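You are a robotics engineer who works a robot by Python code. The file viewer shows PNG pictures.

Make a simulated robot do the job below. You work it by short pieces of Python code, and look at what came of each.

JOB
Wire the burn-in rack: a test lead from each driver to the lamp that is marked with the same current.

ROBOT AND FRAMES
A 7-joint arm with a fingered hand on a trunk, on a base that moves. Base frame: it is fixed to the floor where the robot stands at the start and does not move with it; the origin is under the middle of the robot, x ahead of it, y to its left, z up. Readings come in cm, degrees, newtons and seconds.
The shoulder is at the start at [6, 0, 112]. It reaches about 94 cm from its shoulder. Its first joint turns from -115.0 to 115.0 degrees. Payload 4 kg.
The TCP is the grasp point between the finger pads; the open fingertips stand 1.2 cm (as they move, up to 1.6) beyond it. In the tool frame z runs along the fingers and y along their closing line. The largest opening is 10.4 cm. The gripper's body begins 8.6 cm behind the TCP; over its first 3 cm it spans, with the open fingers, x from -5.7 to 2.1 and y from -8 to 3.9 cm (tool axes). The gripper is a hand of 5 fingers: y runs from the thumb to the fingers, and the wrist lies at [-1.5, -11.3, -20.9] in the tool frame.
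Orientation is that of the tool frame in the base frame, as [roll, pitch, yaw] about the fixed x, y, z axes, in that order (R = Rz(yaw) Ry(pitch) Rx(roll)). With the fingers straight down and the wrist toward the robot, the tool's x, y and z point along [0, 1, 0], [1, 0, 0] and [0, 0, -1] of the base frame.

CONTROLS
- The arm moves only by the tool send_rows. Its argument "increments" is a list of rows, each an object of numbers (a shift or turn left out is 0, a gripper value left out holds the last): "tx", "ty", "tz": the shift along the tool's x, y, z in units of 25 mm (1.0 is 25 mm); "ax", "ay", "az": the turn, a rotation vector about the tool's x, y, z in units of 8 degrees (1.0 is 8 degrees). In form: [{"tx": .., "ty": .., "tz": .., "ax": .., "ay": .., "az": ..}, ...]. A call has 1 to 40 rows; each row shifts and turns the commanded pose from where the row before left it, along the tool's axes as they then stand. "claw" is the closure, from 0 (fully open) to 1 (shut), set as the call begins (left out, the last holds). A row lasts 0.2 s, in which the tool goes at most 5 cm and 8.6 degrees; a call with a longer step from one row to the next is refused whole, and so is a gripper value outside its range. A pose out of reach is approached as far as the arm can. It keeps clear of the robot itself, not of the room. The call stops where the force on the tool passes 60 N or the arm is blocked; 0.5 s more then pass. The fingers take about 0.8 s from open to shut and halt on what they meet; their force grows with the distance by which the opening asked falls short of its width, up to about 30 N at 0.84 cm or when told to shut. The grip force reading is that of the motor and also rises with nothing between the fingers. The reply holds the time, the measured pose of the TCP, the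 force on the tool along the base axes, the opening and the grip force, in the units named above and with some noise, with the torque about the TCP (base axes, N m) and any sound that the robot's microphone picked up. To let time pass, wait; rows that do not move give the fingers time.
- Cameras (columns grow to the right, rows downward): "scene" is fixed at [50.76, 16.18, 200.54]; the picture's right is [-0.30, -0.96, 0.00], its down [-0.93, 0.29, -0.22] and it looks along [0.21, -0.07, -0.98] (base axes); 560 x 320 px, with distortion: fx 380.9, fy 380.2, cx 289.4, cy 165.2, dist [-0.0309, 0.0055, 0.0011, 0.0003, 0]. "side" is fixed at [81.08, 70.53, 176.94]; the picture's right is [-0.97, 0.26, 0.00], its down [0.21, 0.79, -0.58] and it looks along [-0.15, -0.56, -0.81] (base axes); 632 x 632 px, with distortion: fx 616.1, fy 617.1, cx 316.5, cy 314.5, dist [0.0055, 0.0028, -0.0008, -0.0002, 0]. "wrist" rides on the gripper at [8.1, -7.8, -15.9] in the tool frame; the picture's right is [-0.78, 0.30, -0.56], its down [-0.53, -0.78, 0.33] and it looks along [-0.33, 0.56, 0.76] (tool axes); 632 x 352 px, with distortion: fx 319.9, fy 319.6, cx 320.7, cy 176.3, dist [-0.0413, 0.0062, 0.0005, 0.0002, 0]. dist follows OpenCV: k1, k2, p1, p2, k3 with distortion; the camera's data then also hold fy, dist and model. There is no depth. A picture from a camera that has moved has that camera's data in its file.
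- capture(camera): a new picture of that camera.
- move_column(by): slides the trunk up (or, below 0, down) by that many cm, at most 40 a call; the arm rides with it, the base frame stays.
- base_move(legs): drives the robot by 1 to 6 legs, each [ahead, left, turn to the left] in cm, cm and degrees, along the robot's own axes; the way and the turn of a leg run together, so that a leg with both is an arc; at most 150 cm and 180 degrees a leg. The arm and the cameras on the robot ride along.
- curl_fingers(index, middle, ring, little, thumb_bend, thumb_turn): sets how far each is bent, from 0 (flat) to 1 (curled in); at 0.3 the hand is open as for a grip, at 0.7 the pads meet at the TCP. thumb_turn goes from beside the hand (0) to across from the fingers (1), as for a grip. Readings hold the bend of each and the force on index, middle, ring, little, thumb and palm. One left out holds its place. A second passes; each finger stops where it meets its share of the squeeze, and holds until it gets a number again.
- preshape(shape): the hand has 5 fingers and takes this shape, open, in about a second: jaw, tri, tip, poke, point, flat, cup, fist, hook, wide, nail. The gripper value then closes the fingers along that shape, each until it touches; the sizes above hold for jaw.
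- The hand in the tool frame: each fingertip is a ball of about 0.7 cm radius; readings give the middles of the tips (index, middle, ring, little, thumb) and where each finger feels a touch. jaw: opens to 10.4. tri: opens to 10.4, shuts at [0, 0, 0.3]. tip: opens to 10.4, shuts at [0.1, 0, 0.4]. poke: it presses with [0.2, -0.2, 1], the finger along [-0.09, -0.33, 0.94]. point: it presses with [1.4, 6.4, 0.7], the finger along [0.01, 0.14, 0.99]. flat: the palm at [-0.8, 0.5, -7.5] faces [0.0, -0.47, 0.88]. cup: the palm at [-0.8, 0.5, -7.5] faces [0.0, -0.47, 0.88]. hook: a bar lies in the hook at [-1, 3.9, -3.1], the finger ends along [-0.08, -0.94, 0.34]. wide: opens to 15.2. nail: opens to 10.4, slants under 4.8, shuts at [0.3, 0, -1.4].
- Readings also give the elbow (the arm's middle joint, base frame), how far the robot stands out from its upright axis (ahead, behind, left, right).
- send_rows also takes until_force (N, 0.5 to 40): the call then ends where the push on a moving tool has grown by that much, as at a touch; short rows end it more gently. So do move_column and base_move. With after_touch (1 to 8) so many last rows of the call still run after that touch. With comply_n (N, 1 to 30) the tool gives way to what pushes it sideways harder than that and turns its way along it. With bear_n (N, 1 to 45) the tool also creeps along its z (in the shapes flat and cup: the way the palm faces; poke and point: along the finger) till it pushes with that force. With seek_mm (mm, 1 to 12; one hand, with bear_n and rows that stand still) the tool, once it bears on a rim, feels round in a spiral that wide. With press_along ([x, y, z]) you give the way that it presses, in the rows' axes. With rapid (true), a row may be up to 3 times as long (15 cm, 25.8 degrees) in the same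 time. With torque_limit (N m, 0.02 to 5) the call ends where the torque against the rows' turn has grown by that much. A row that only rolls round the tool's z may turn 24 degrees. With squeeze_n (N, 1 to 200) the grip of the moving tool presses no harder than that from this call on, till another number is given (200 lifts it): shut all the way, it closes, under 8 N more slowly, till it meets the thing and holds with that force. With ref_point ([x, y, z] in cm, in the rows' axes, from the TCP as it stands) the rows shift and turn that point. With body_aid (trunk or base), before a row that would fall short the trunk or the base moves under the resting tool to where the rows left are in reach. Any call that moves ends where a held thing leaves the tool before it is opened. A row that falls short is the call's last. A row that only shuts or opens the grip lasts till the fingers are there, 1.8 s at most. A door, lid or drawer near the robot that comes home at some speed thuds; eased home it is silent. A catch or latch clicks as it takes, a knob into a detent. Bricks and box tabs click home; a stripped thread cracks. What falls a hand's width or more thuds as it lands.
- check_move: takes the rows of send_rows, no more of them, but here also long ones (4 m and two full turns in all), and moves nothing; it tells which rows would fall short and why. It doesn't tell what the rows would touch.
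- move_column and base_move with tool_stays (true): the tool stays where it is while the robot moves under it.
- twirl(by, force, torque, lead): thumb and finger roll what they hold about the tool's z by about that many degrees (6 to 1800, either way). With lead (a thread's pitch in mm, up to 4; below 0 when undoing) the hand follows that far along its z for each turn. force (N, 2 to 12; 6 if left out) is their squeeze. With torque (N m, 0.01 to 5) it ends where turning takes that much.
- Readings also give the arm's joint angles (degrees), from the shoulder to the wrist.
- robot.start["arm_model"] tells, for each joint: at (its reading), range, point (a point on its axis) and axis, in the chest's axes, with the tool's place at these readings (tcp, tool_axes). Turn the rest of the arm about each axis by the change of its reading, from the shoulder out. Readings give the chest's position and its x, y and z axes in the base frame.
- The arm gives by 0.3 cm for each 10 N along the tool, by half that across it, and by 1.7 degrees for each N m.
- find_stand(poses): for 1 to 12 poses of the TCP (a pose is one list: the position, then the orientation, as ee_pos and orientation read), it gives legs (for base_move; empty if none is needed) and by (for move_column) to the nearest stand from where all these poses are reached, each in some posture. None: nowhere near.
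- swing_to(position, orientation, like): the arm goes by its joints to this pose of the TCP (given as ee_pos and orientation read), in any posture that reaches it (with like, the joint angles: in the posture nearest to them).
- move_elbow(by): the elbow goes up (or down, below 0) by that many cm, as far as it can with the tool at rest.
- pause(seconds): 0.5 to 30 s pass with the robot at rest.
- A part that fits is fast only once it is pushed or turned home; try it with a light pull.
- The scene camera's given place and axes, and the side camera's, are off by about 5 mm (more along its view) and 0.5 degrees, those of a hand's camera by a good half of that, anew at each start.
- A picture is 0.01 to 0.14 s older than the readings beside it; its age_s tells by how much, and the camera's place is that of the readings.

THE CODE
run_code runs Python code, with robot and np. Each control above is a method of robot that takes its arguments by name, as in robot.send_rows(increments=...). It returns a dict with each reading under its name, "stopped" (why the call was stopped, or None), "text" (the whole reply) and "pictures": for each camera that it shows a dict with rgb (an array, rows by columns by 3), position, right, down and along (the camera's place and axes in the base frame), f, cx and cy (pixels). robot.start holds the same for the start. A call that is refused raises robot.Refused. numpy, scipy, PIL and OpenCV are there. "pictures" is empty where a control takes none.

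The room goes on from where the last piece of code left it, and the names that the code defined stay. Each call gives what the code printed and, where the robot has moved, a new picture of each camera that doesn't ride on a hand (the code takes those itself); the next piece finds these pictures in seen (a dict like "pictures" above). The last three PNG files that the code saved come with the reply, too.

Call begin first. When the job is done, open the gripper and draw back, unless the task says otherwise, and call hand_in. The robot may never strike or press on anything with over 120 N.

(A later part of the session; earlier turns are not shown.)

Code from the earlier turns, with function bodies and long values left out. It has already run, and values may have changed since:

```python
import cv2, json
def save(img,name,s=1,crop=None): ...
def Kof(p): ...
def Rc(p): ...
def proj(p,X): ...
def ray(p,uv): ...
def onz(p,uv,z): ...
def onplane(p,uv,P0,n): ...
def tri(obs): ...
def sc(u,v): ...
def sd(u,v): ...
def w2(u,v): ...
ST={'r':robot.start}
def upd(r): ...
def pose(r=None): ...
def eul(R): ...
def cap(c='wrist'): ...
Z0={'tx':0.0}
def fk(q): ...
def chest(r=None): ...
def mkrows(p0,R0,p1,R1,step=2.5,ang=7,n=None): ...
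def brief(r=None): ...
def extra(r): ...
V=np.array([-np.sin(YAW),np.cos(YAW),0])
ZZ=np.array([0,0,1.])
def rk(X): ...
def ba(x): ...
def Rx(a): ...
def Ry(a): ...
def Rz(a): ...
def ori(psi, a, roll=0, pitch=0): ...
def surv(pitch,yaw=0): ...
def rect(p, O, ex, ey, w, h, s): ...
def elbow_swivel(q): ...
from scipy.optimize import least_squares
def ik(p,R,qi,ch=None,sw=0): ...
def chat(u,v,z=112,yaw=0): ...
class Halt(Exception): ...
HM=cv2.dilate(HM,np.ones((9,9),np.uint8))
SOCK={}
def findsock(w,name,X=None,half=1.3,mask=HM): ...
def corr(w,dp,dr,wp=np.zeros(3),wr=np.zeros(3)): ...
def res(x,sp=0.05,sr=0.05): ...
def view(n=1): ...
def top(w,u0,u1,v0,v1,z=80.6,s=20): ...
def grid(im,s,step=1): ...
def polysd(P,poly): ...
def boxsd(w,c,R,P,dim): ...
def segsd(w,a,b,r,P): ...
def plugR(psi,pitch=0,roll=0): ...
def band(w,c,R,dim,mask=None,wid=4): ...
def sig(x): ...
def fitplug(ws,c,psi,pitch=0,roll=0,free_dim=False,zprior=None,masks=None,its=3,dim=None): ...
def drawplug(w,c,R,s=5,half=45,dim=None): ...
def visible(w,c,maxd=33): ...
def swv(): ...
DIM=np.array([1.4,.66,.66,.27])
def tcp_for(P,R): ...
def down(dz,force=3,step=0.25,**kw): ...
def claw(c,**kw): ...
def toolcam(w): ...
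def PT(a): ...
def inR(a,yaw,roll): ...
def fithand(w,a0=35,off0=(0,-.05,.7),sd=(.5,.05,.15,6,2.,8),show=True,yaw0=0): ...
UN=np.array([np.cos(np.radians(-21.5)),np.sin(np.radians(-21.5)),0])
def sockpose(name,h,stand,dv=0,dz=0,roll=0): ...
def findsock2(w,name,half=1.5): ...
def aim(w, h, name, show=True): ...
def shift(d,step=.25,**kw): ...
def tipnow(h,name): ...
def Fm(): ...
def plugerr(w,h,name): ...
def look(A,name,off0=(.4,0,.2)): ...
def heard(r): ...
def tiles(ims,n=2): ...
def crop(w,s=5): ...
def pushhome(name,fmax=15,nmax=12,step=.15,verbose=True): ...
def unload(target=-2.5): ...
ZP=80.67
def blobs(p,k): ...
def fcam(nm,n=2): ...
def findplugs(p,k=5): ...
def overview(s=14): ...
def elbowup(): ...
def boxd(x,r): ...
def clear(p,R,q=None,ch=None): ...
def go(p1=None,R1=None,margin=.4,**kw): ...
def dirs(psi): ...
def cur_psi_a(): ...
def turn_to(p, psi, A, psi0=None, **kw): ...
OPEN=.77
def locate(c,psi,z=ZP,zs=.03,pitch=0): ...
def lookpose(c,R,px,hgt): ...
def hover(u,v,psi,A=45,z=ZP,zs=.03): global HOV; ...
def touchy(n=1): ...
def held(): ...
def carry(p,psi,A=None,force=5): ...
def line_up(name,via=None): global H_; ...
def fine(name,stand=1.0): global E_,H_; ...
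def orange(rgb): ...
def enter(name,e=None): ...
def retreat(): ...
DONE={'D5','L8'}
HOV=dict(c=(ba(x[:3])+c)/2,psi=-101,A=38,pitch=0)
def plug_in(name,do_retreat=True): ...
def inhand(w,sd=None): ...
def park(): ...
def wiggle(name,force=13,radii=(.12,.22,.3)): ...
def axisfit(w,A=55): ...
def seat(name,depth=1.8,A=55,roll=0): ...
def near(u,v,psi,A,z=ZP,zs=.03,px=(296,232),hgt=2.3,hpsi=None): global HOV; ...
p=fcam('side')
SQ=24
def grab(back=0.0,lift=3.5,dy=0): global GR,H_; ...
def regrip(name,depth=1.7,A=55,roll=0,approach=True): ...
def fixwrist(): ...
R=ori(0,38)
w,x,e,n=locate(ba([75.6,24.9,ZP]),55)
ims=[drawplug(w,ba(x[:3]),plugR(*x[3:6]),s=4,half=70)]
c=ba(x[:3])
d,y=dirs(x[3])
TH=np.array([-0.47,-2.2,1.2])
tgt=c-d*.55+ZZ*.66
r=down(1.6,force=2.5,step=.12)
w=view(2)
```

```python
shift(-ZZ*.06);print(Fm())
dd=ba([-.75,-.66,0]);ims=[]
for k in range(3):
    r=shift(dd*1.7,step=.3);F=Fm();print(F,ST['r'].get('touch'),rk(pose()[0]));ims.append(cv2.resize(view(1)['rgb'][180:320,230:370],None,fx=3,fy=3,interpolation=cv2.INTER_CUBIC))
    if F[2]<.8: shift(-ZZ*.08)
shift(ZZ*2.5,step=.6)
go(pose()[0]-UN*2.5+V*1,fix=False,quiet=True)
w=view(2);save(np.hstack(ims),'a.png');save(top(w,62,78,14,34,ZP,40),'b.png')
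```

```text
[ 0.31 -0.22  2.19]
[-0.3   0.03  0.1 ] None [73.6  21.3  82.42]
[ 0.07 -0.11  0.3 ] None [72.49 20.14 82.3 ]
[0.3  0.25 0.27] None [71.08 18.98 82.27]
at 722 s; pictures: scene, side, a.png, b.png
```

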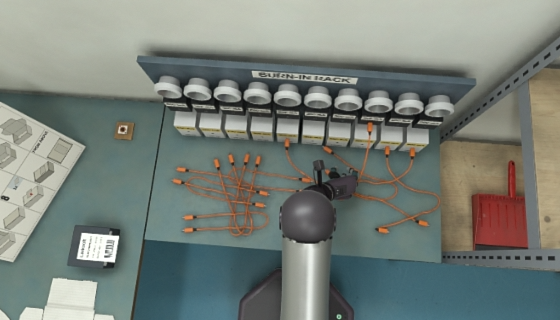

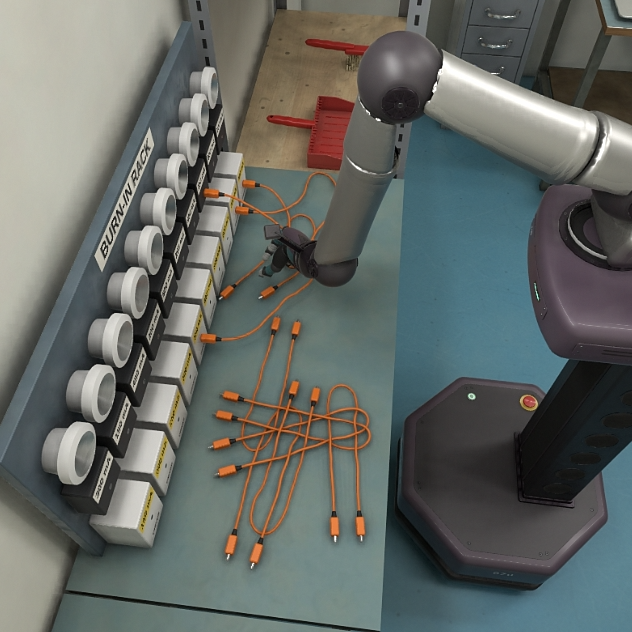

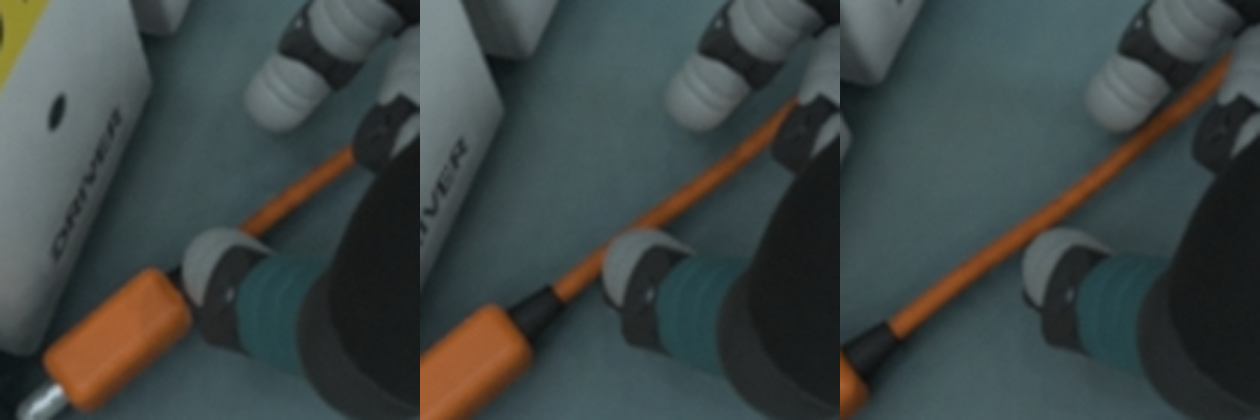

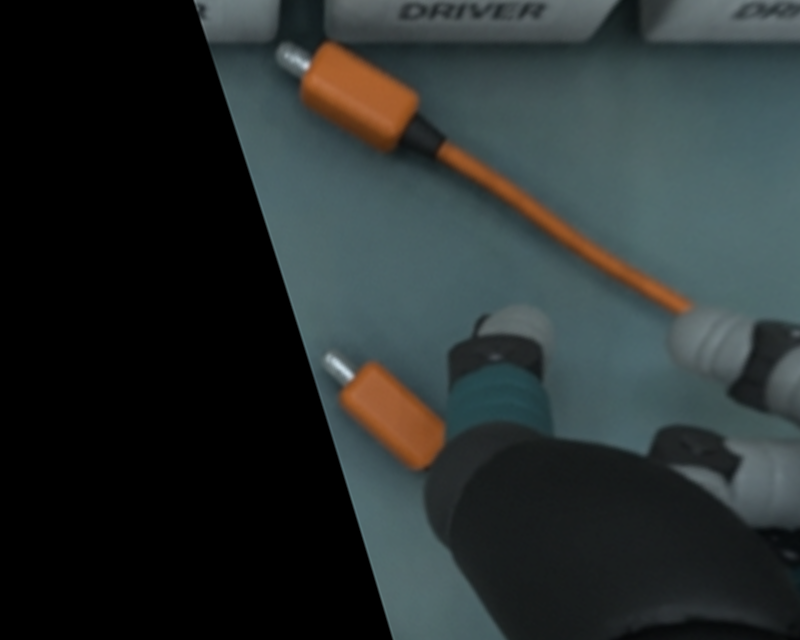

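```python
r=claw(.68);ti=np.array(r['fingertips'][0]);print(ti,r['finger_gap'])
R=ori(8,42,roll=5)
tgt=ba([75.55,22.3,80.85])
go(tgt+ZZ*2.2-UN*.6-R@ti,R,quiet=True,step=.8,until_force=5)
go(tgt+ZZ*1.2-R@ti,R,quiet=True,step=.5,until_force=4)
ims=[view(1)['rgb'][160:320,230:390]]
r=down(1.4,force=2.5,step=.12);print(brief(),r.get('touch'),rk(pose()[0]+pose()[1]@ti))
ims.append(view(1)['rgb'][160:320,230:390])
shift(ZZ*.08)
r=shift(ba([-.62,.78,0])*2.6,step=.25,until_force=4);print(brief(),r.get('touch'))
ims.append(view(1)['rgb'][160:320,230:390])
shift(ba([0,-.4,0]));shift(ZZ*2.5,step=.6)
go(pose()[0]-UN*2.5,ori(8,40),fix=False,quiet=True)
w=view(2);save(np.hstack(ims),'a.png',3);save(top(w,62,78,14,34,ZP,40),'b.png')
```

```text
[-0.03  2.3   0.37] 3.15
t732 p[78.83, -4.8, 81.27] o[-173.3, -41.8, -18.3] F[0.0, -0.3, 1.0] gap3.30 gf0.0 q[-3, 75, 1, 88, 54, -39, 42] stop:stopped in row 12: the force on the tool changed by as much as was asked; the commanded pose now lies on the row's line, as far along as the tool got [[-0.47, 2.43, 1.11], None, None, None, None] [75.59 22.34 80.78]
t736 p[78.12, -2.3, 81.45] o[-173.1, -41.7, -18.5] F[0.2, 0.4, -0.2] gap3.28 gf0.1 q[-4, 74, 2, 91, 54, -42, 44] stop:None None
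at 740 s; pictures: scene, side, a.png, b.png
```

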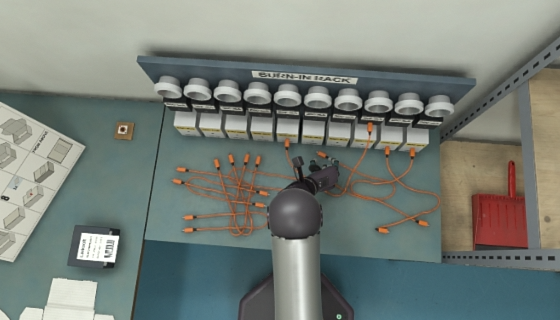

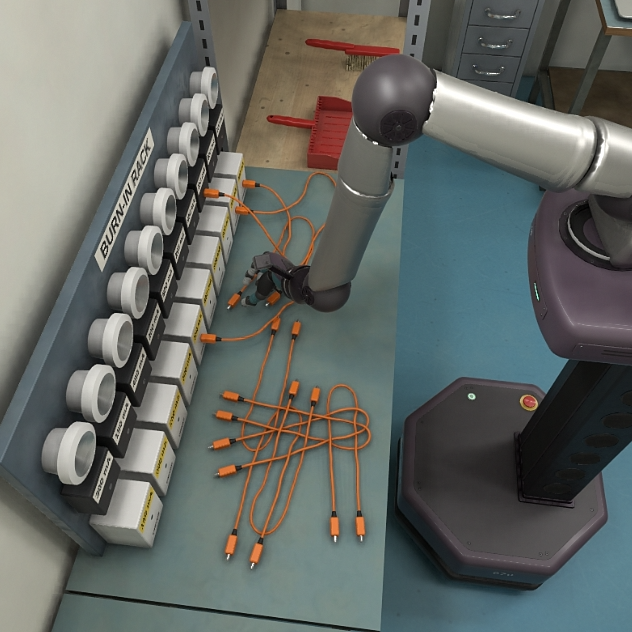

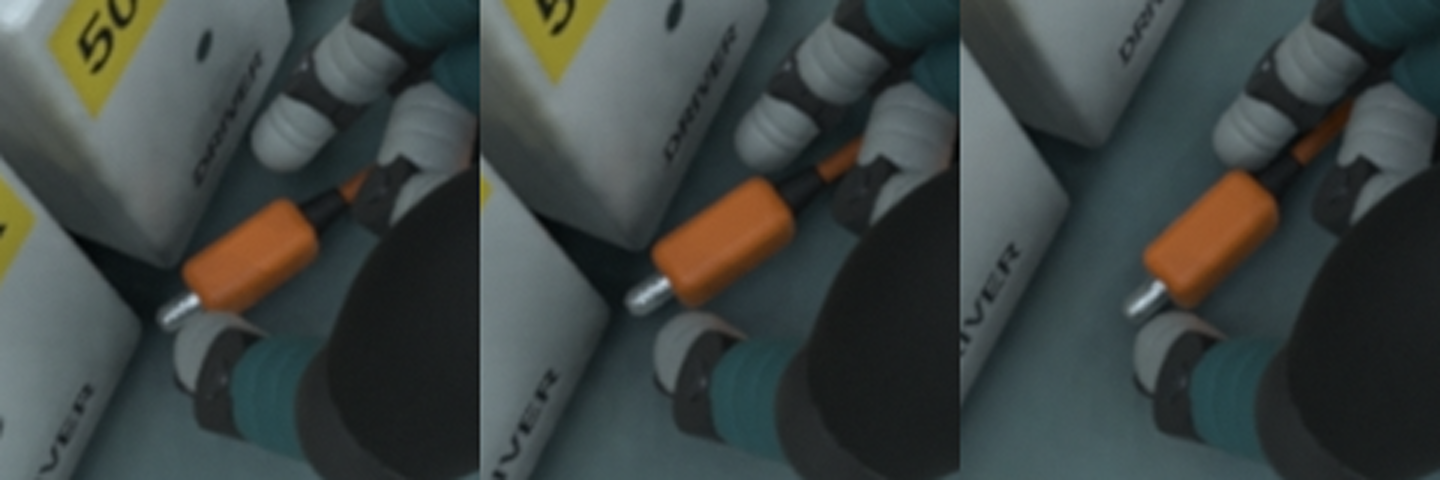

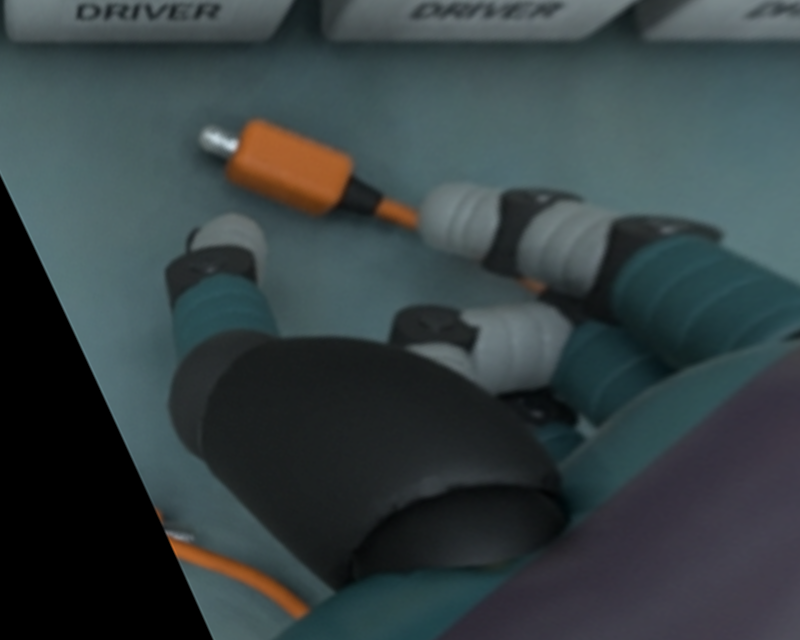

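```python
claw(.79)
go(ba([71,27,86]),ori(53,40),fix=False,quiet=True,step=1.2,until_force=5)
near(73.8,26.7,65,40,hpsi=54,px=(300,236),hgt=2.0)
grab()
line_up('D7',via=[[70,26,86.5,40]])
```

```text
look [73.77 26.53 80.66 67.13 -1.78 -1.98] 0.09 [508] F [ 0.09 -0.43 -0.04]
 look [73.84 26.58 80.67 66.29 -2.83 -1.59] 0.08 [514] F [ 0.02 -0.11 -0.03]
t747 p[76.64, -2.92, 83.0] o[179.6, -40.0, 33.1] F[-0.02, -0.11, -0.03] gap2.18 gf0.2 q[15, 72, 2, 96, -22, -41, 58] stop:None 2 (np.float64(2.0250495488524165), 'drivers', 11)
 down z 81.3 [0.4, 0.1, 0.0, 0.0, 1.1, 0.0] [[-0.54, 1.9, 1.1], None, None, None, [-0.5, -2.03, 1.01]]
 shut 0.95 10.7 [9.8, 0.0, 0.0, 0.0, 10.1, 0.1] [[0.1, 0.41, 0.29], None, None, None, [0.04, -0.73, 0.29]]
 held [ 0.28 -0.15  0.62 39.96 -9.76 -2.18] 0.09 w0 0.64 gf 11.2 F [ 0.32  0.36 -0.24] [[0.21, 0.51, 0.39], None, None, None, [0.2, -0.83, 0.25]]
Traceback (most recent call last):
  File "code58", line 5, in <module>
    grab()
    ~~~~^^
  File "code54", line 17, in grab
    if not held() or abs(H_['x'][4])>9 or abs(H_['x'][3]-A)>9: raise Halt('bad grip')
                                                               ^^^^^^^^^^^^^^^^^^^^^^
Halt: bad grip
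at 756 s; pictures: scene, side, w.png, a.png, b.png
```

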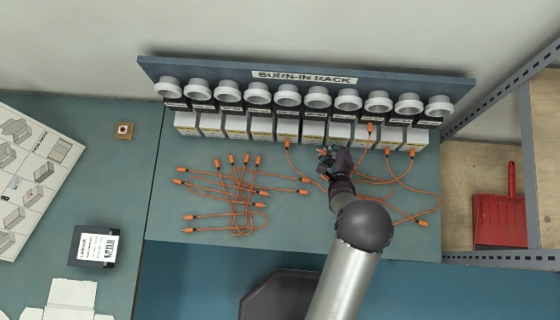

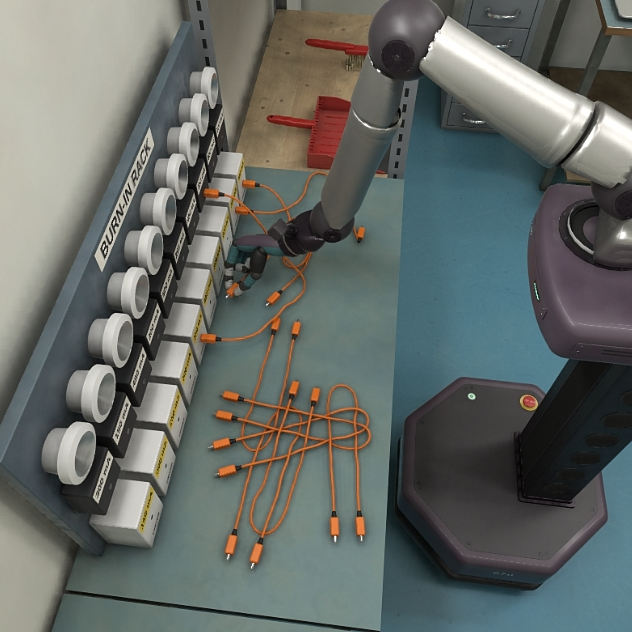

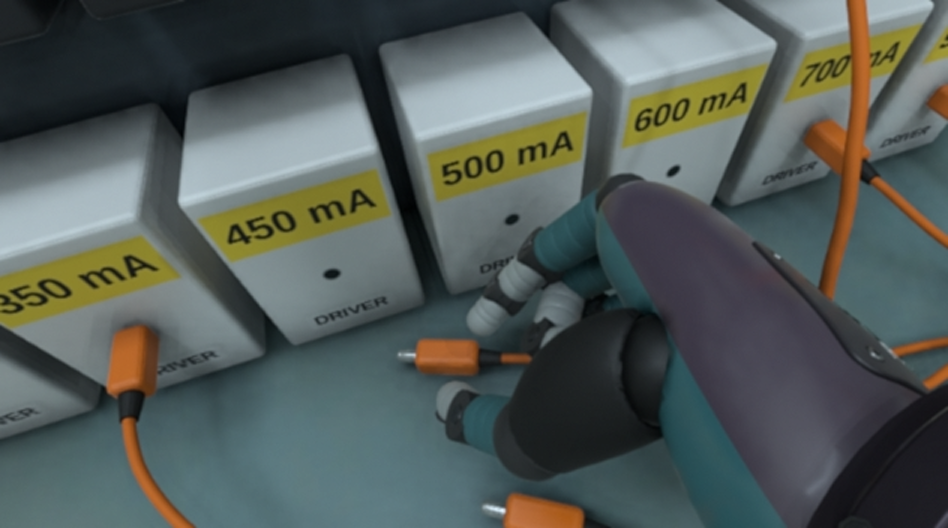

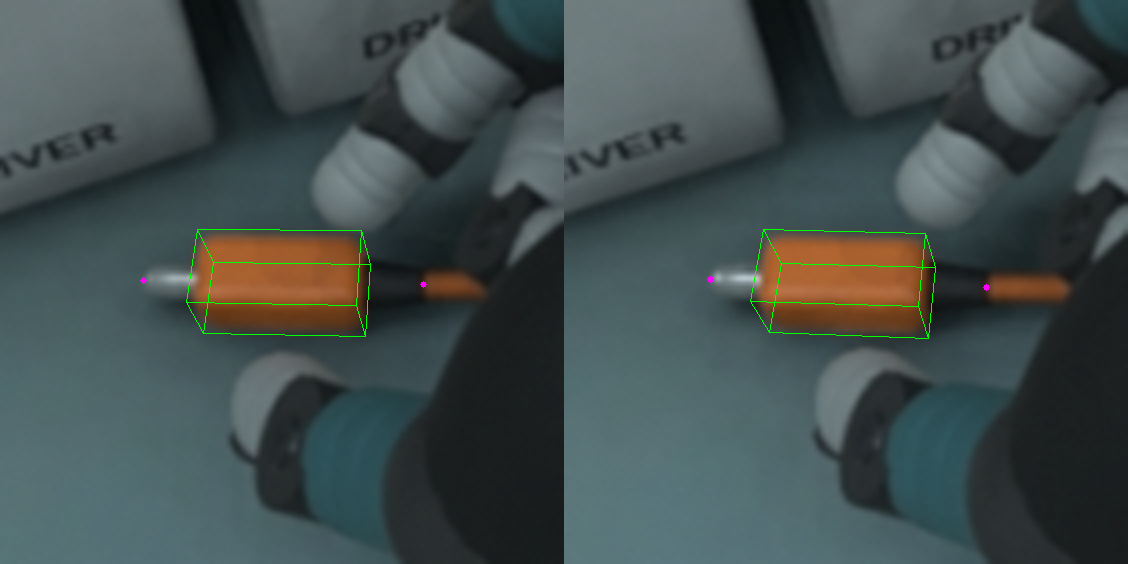

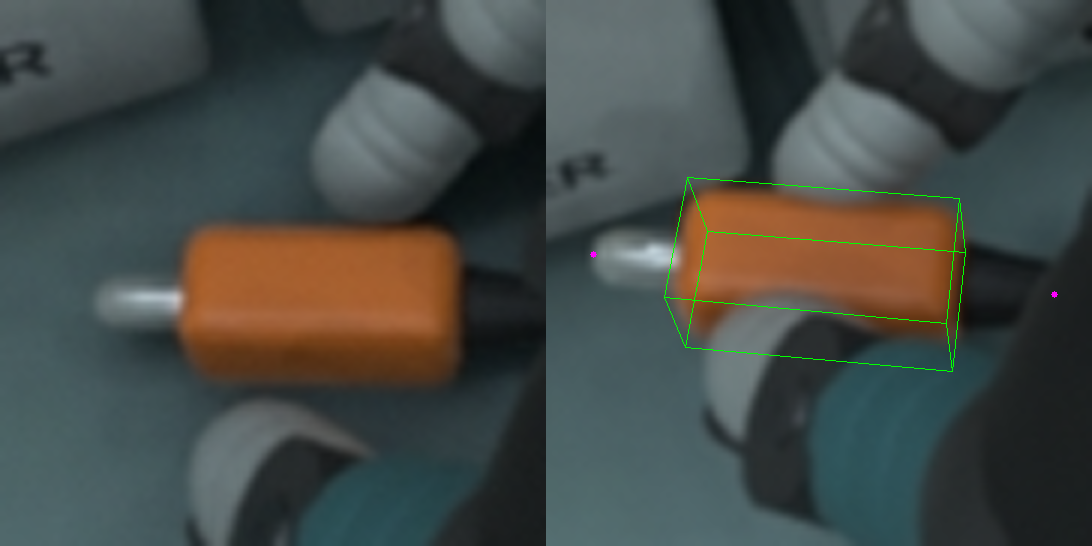

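```python
def inhand(w,sd=None):
    ty=touchy();ty=-.1 if ty is None else ty
    GR.setdefault('ty',[]).append(ty)
    y0=GR['best']['x'][4]*.8 if 'best' in GR else 0
    h=fithand(w,a0=GR['A'],off0=(.35,np.mean(GR['ty'][-3:]),GR['w']),sd=sd or (.5,.06,.05,2.5,3,5),yaw0=y0)
    if sd is None:
        if h['rms']<.165: GR['best']=h
        elif 'best' in GR and np.linalg.norm(h['tip']-GR['best']['tip'])<.6: print('  (poor fit %.2f, keep last)'%h['rms'],h['x']);return GR['best']
    return h
line_up('D7',via=[[70,26,86.5,40]])
```

```text
a [ 0.27 -0.13  0.63 39.62 -9.15 -0.64] 0.09 F [ 0.07 -0.1  -0.08]
 b [ 0.33 -0.14  0.62 38.4  -6.75 -0.14] 0.09
 c [ 0.29 -0.13  0.62 39.42 -7.98 -1.06] 0.09 aim [ 1.25  0.09 -0.09] 0.95 [-3.5   1.28] F [-0.17  0.05 -0.11] t767 p[76.09, -6.49, 85.44] o[179.8, -38.5, -28.3] F[-0.14, 0.11, -0.11] gap0.87 gf11.3 q[-8, 70, -1, 88, 83, -44, 26] stop:None -1
at 767 s; pictures: scene, side, a.png, w.png
```

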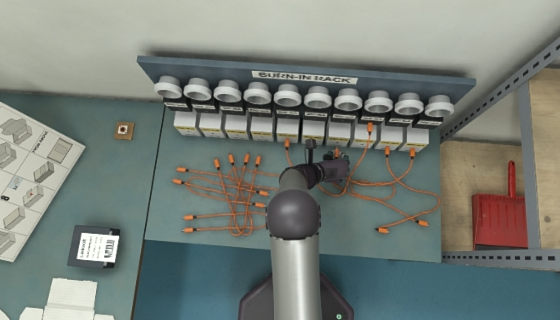

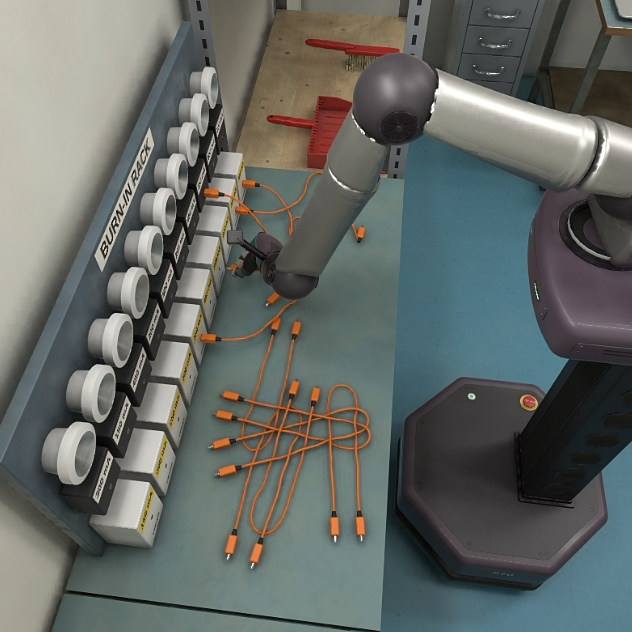

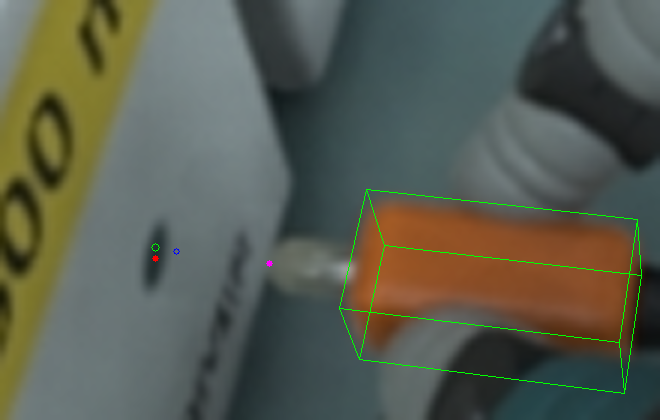

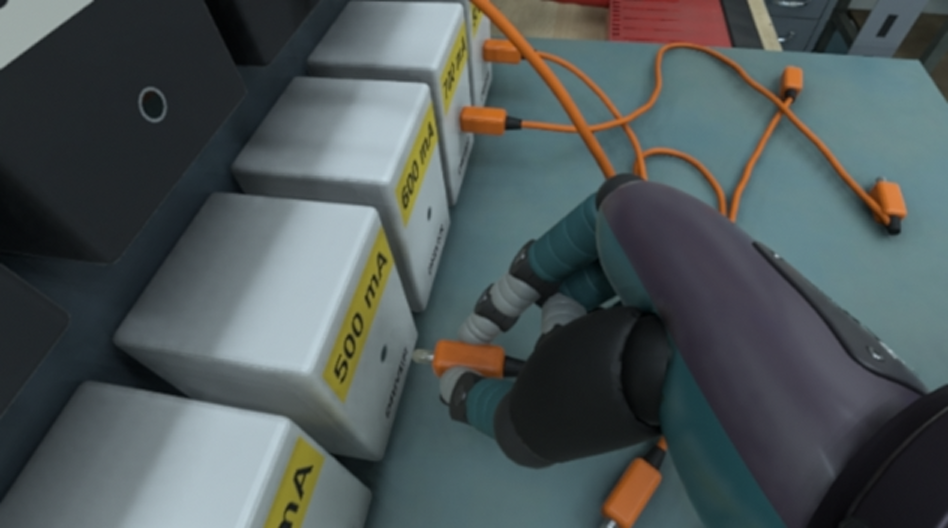

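```python
def plug_in(name,do_retreat=True):
    im0=aim(view(1),H_,name)[3]
    depth,F=enter(name)
    w=view(2);h=inhand(w,sd=(.5,.1,.1,5,5,5));im1=aim(w,h,name)[3];print(' in',h['x'])
    save(np.hstack([im0,im1]),'a.png')
    if depth<.28 or F[0]<-7 or abs(h['x'][3]-H_['x'][3])>7 or abs(h['x'][4]-H_['x'][4])>7: raise Halt('pin may be off the hole')
    snap,F=pushhome(name,fmax=5.5,nmax=5)
    unload(-1.5);claw(.74)
    if not snap: snap=seat(name)
    if snap:
        DONE.add(name)
        if do_retreat: retreat()
    return snap
if plug_in('D7'):
    park();PLS=overview()
```

```text
enter depth 0.17 [ 0.29  0.11 -0.08] F [-2.09 -0.69 -0.26] [] stopped
 in [ 0.22 -0.09  0.58 39.24 -6.09  0.58]
Traceback (most recent call last):
  File "code60", line 15, in <module>
    if plug_in('D7'):
       ~~~~~~~^^^^^^
  File "code60", line 7, in plug_in
    if depth<.28 or F[0]<-7 or abs(h['x'][3]-H_['x'][3])>7 or abs(h['x'][4]-H_['x'][4])>7: raise Halt('pin may be off the hole')
                                                                                           ^^^^^^^^^^^^^^^^^^^^^^^^^^^^^^^^^^^^^
Halt: pin may be off the hole
at 772 s; pictures: scene, side, a.png
```

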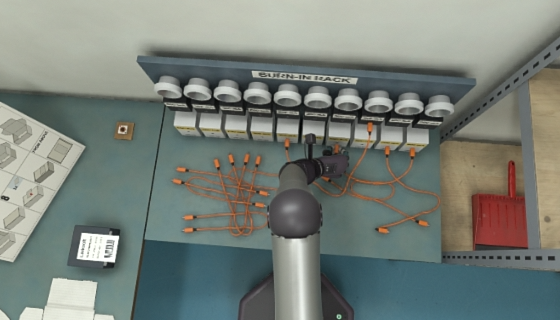

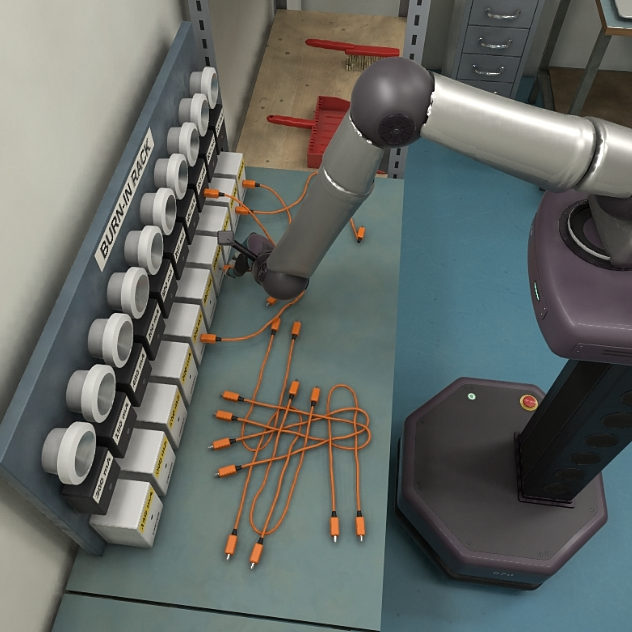

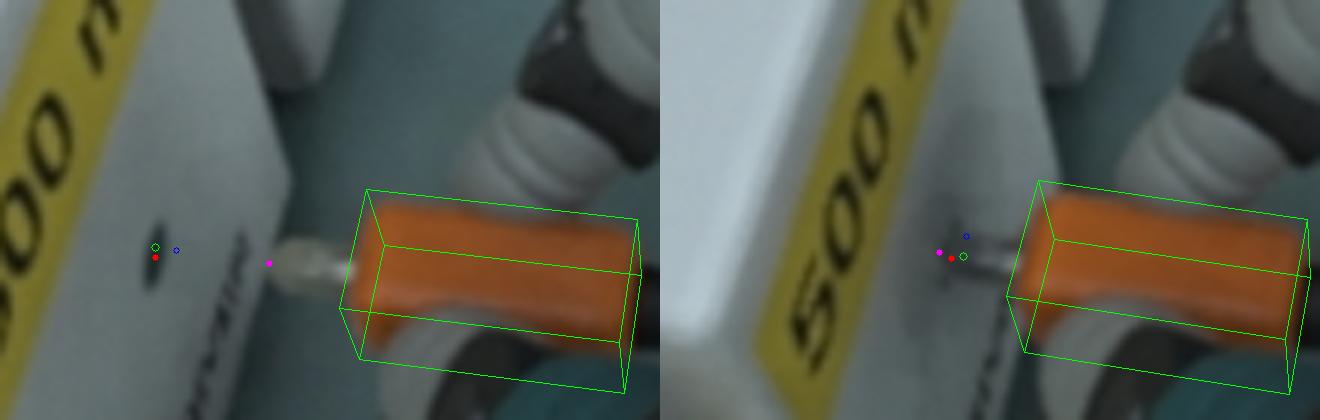

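```python
shift(-V*.08)
wiggle('D7',force=5,radii=(.1,))
F=Fm();print(F,tipnow(H_,'D7'))
w=view(2);h=inhand(w,sd=(.5,.1,.1,5,5,5));print(h['x']);save(aim(w,h,'D7')[3],'a.png')
```

```text
wiggle 0.1 [-3.33 -0.56 -0.3 ] [-1.74 -0.13  0.56] [] None
[-3.62 -1.41 -0.57] [ 0.94  0.01 -0.11]
[ 0.1  -0.08  0.64 40.63 -9.21  0.43]
at 778 s; pictures: scene, side, a.png
```

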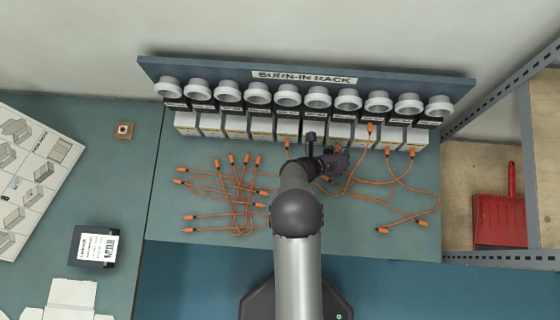

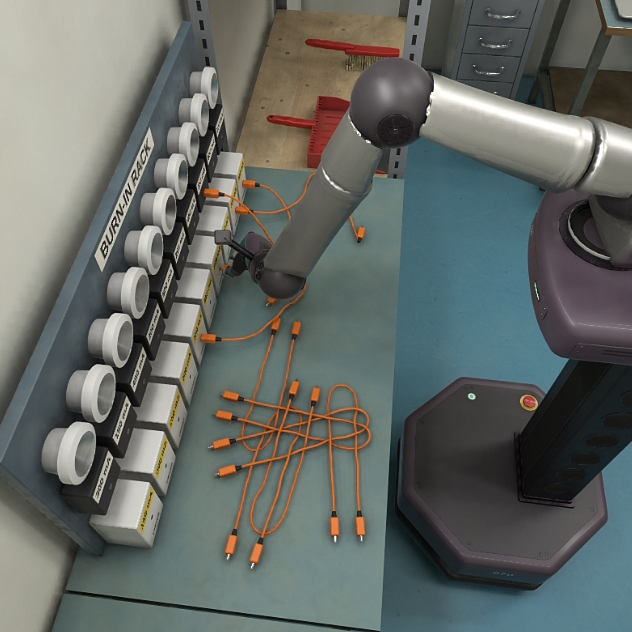

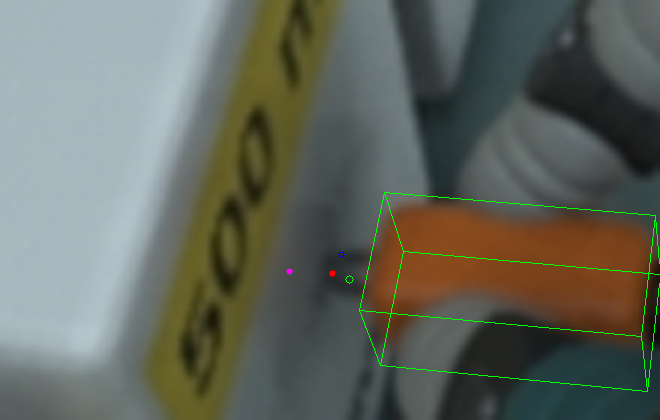

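```python
def plug_in(name,do_retreat=True):
    im0=aim(view(1),H_,name)[3];u0=tipnow(H_,name)[0]+E_[0]
    depth,F=enter(name)
    snap=wiggle(name,force=5,radii=(.1,))
    w=view(2);h=inhand(w,sd=(.5,.1,.1,5,5,5));im1=aim(w,h,name)[3]
    depth=tipnow(H_,name)[0]-u0-(H_['x'][0]-h['x'][0]);print(' in',h['x'],'depth %.2f'%depth)
    save(np.hstack([im0,im1]),'a.png')
    if depth<.35 or abs(h['x'][3]-H_['x'][3])>8 or abs(h['x'][4]-H_['x'][4])>8: raise Halt('pin may be off the hole')
    return finish(name,do_retreat)
def finish(name,do_retreat=True):
    unload(-1.5);claw(.74)
    snap=seat(name)
    if snap:
        DONE.add(name)
        if do_retreat: retreat()
    return snap
if finish('D7'):
    park();PLS=overview()
```

```text
regrip gap 0.68 gf 29.6 [ 0.81 -0.7  -0.38] [[0.12, 0.88, 0.39], None, None, None, [-0.03, -0.34, 0.32]]
 push [(-1.7, -0.2, -0.1, -2.19), (-4.0, 0.0, 1.2, -2.04), (-6.6, -0.8, 1.6, -1.99), (-8.5, -0.9, 1.6, -1.95), (-10.2, -1.9, 2.2, -1.91), (-11.9, -1.4, 2.1, -1.83), (-14.3, -2.1, 3.1, -1.81)]
 wiggle 0.12 [-12.63  -1.24   4.3 ] [-1.67 -0.32  0.27] [] None
 wiggle 0.22 [-12.48  -1.07   4.5 ] [-1.64 -0.35  0.22] [] None
 wiggle 0.3 [-12.02  -1.96   1.9 ] [-1.59 -0.32  0.28] [] None
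D7 no snap
at 817 s; pictures: scene, side, b.png
```

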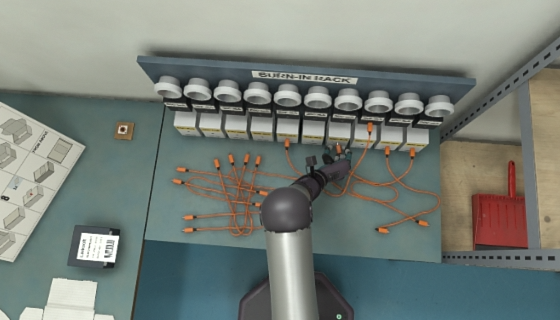

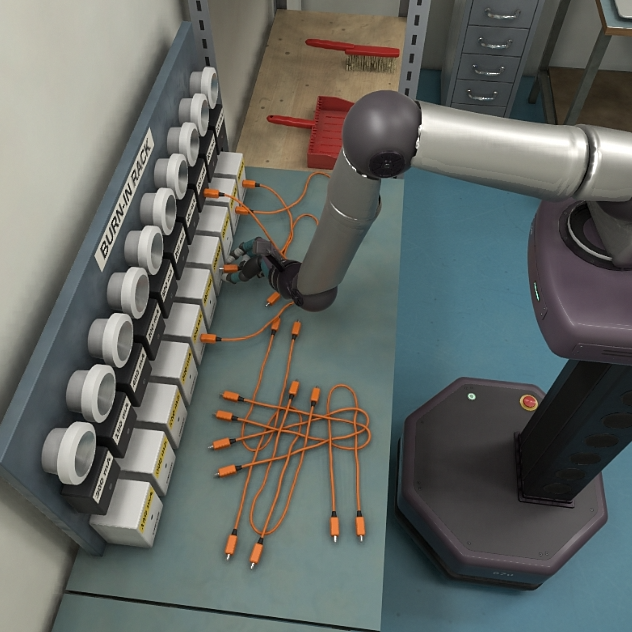

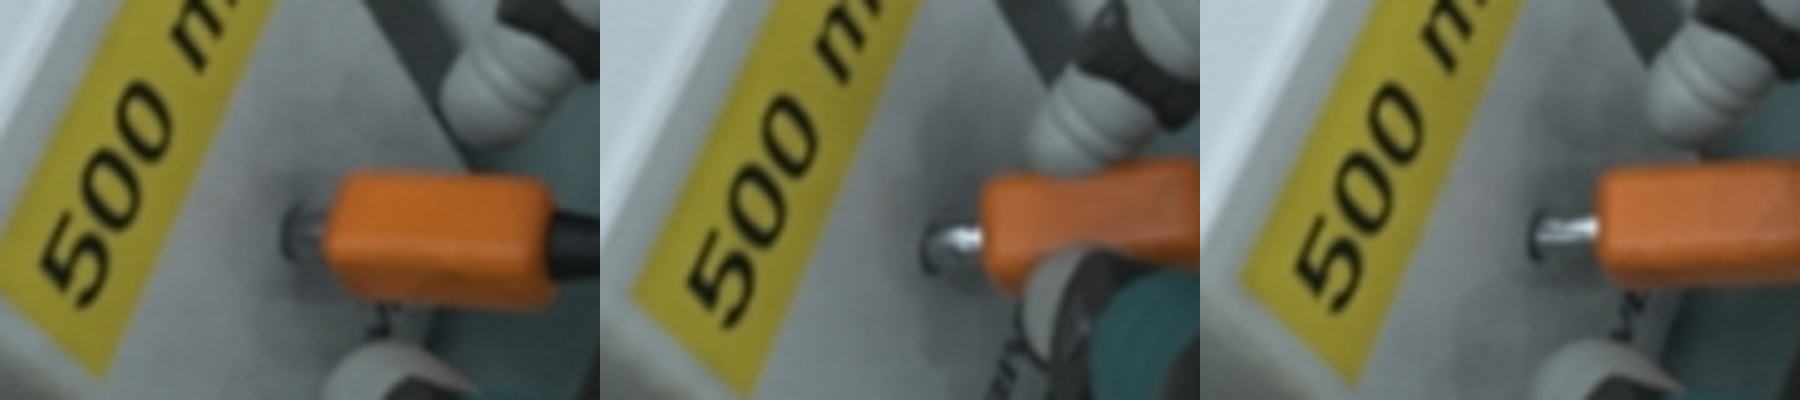

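```python
ws=[view(3)]
p0,R0=pose()
go(p0+ZZ*2.2-UN*1.5,step=.8,fix=False,quiet=True);ws.append(view(3))
go(ba([70.5,21,87]),ori(35,55),step=1,fix=False,quiet=True,until_force=5);ws.append(view(3))
HM2=HM.copy()
x,e,n=fitplug(ws,SOCK['D7']-UN*2+ZZ*.4-V*.2,5,pitch=-12,its=4);print(x[:6],e,n,x[:3]-rk(SOCK['D7']))
c=ba(x[:3]);Rp=plugR(*x[3:6]);print('tip',rk(c+Rp[:,0]*2.4-SOCK['D7']))
save(np.hstack([drawplug(w,c,Rp,s=4,half=60) for w in ws]),'a.png');save(ws[-1],'w.png',2)
```

```text
[ 75.39  21.45  83.66  15.92  11.24 -18.57] 0.19177167785612514 [272, 251, 449] [-1.57 -0.76 -1.02]
tip [ 0.7  -0.12 -0.55]
at 822 s; pictures: scene, side, a.png, w.png
```

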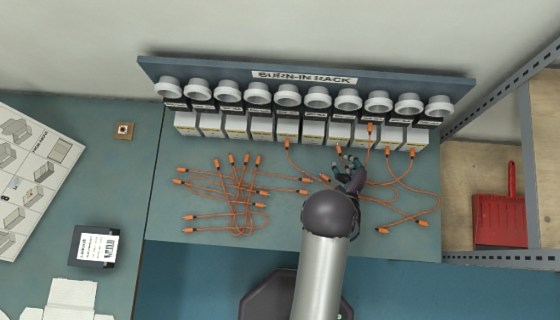

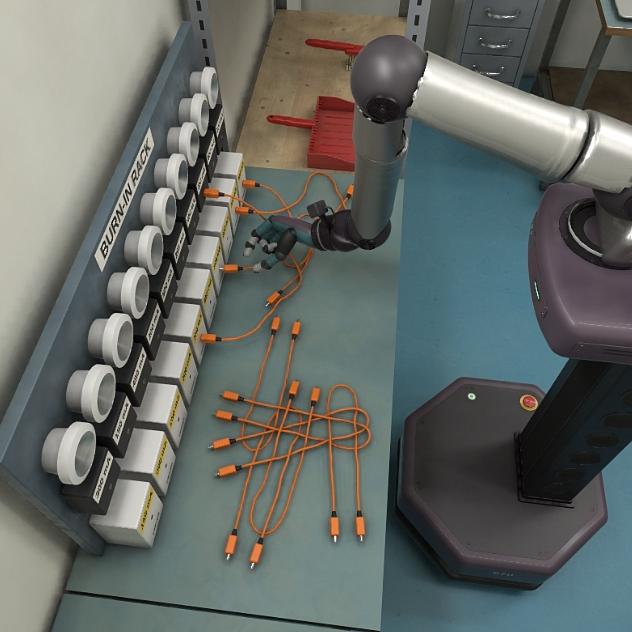

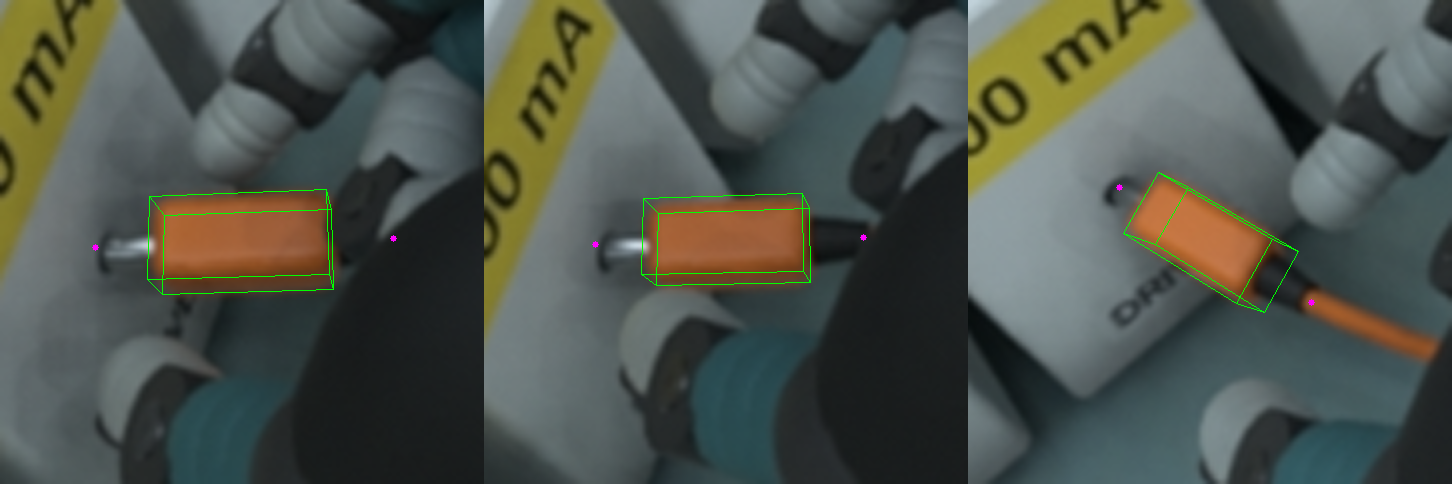

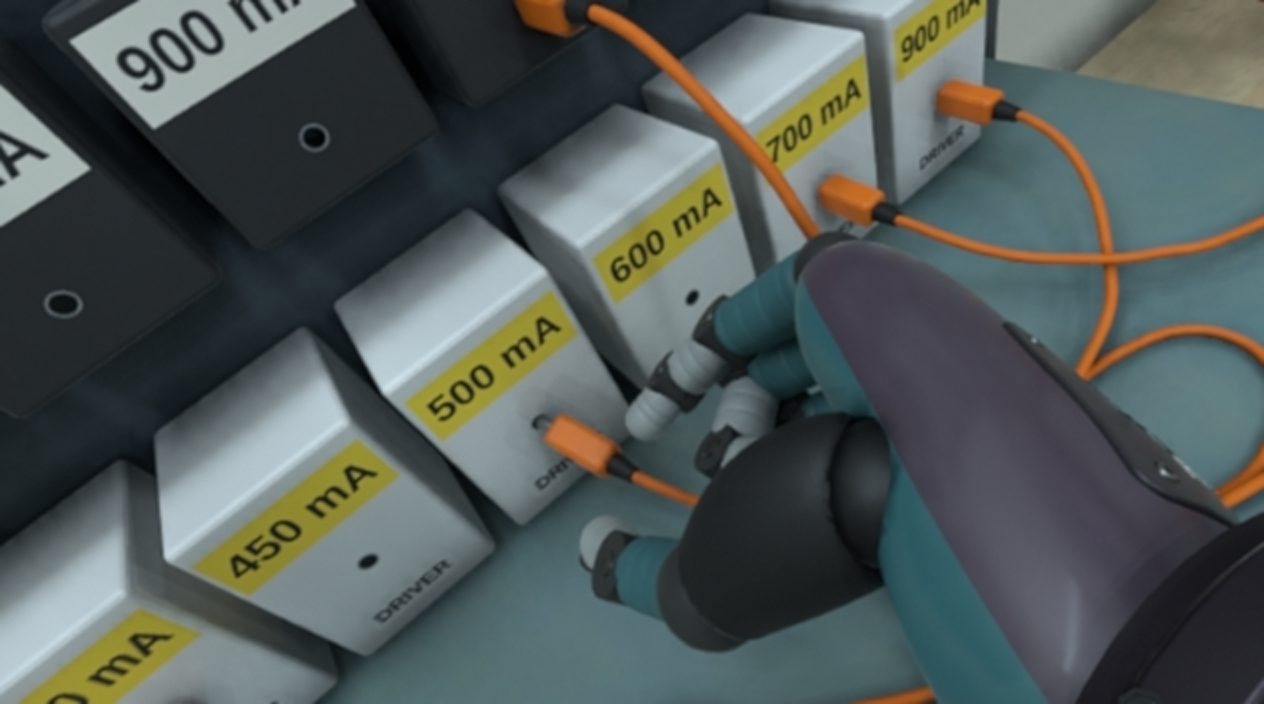

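```python
def fitsock(ws,name,x0=(2.1,8,0,0),sh=1.5):
    O=[orange(w['rgb']) for w in ws];masks=[HM if w['rgb'].shape[0]==352 else None for w in ws]
    x=np.r_[x0,np.zeros(2*len(ws))].astype(float)
    def cam(w,y,k):
        p=dict(w);p['cx']=w['cx']+y[4+2*k];p['cy']=w['cy']+y[5+2*k];return p
    def cr(y):
        R=plugR(*y[1:4]);return SOCK[name]-R[:,0]*y[0],R
    for it in range(4):
        c,R=cr(x);Ps=[band(cam(w,x,k),c,R,DIM,m,wid=[7,4,3,3][it]) for k,(w,m) in enumerate(zip(ws,masks))];sg=[1.5,.8,.6,.6][it]
        def f(y):
            c,R=cr(y)
            return np.concatenate([sig(boxsd(cam(w,y,k),c,R,P,DIM)/sg)-o[P[:,1],P[:,0]] for k,(w,P,o) in enumerate(zip(ws,Ps,O)) if len(P)]+[y[4:]/sh*1.0,[y[3]/20]])
        s=least_squares(f,x,loss='soft_l1',f_scale=.3,x_scale=np.r_[.1,3,3,3,np.ones(2*len(ws))],max_nfev=20);x=s.x
    c,R=cr(x)
    return x,float(np.sqrt(np.mean(s.fun**2))),c,R,[drawplug(cam(w,x,k),c,R,s=4,half=50) for k,w in enumerate(ws)]
sv=fcam('side',3)
for x0 in [(2.1,14,10,0),(2.1,3,-12,0)]:
    x,e,c,Rp,ims=fitsock(ws+[sv],'D7',x0);print(x,e,rk(c-SOCK['D7']))
save(np.hstack(ims),'a.png')
```

```text
[  2.06  16.33  10.19 -12.89  -0.14   1.47   0.02   2.1    1.86  -0.56   0.23   0.76] 0.11399573252624062 [-1.95 -0.57 -0.37]
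[  2.07  15.85  10.   -16.52  -0.18   1.51   0.06   1.69   2.09  -0.84   0.2    0.71] 0.11534920496189814 [-1.96 -0.56 -0.36]
at 822 s; pictures: a.png
```

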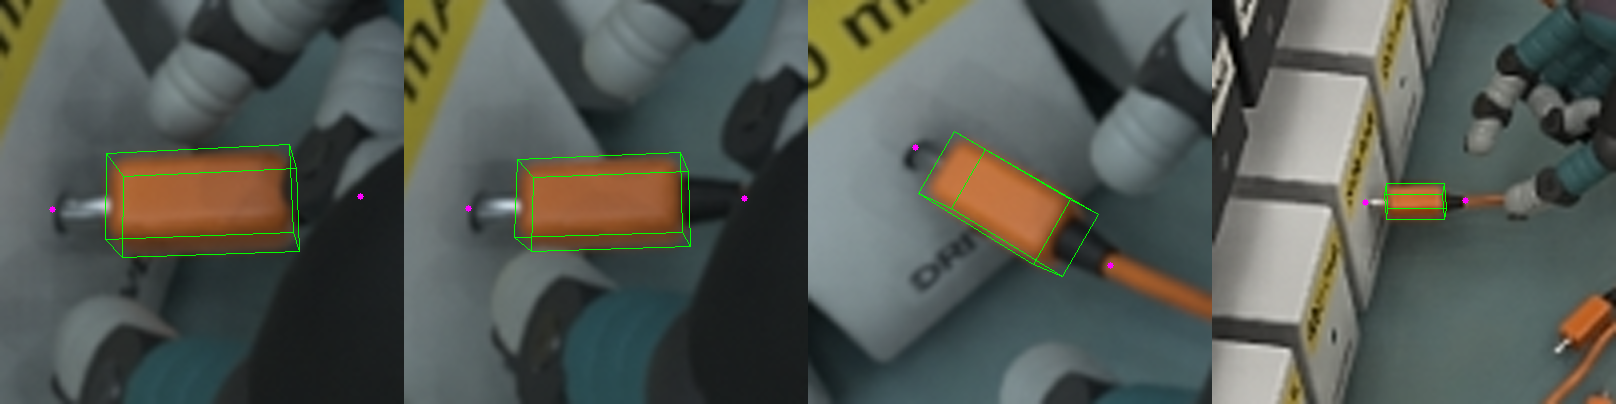

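```python
def about(p,R,pivot,R1):
    dR=R1@R.T;return pivot+dR@(p-pivot),R1
A=47
R=ori(16,A,pitch=10);c=SOCK['D7']+ba([-1.96,-.56,-.36]);d=plugR(16,10)[:,0]
go(tcp_for(c-UN*1.5+ZZ*2.5,R),R,step=1,quiet=True,until_force=5)
go(tcp_for(c-d*.1-V*.05,R),R,step=.6,quiet=True,until_force=4)
ims=[crop(view(2))]
r=claw(1.0,squeeze_n=12);r=upd(robot.send_rows(increments=[Z0]*4,claw=1.0,squeeze_n=36));print(Fm(),r['finger forces'],r.get('touch'))
w=view(2);ims.append(crop(w))
p1,R1=about(*pose(),SOCK['D7']+UN*.1,Rz(.1)@ori(0,A))
go(p1,R1,step=.3,ang=2.5,quiet=True,until_force=7);print(Fm(),ST['r'].get('touch'),rk(pose()[0]-SOCK['D7']))
w=view(2);ims.append(crop(w));h=axisfit(w,A);print(h['x'],plugerr(w,h,'D7'))
save(tiles(ims,3),'b.png')
```

```text
[-0.13  0.46  0.83] [0.0, 0.0, 0.0, 0.0, 0.0, 0.0] None
[ 0.14 -0.21  0.65] None [-2.48 -0.18  0.33]
[-0.69 -1.32  0.16 46.93  3.94 -0.66] ('centre', array([-3.1 ,  1.31,  0.2 ]), 'yaw -4.1 pitch 0.1')
at 835 s; pictures: scene, side, b.png
```

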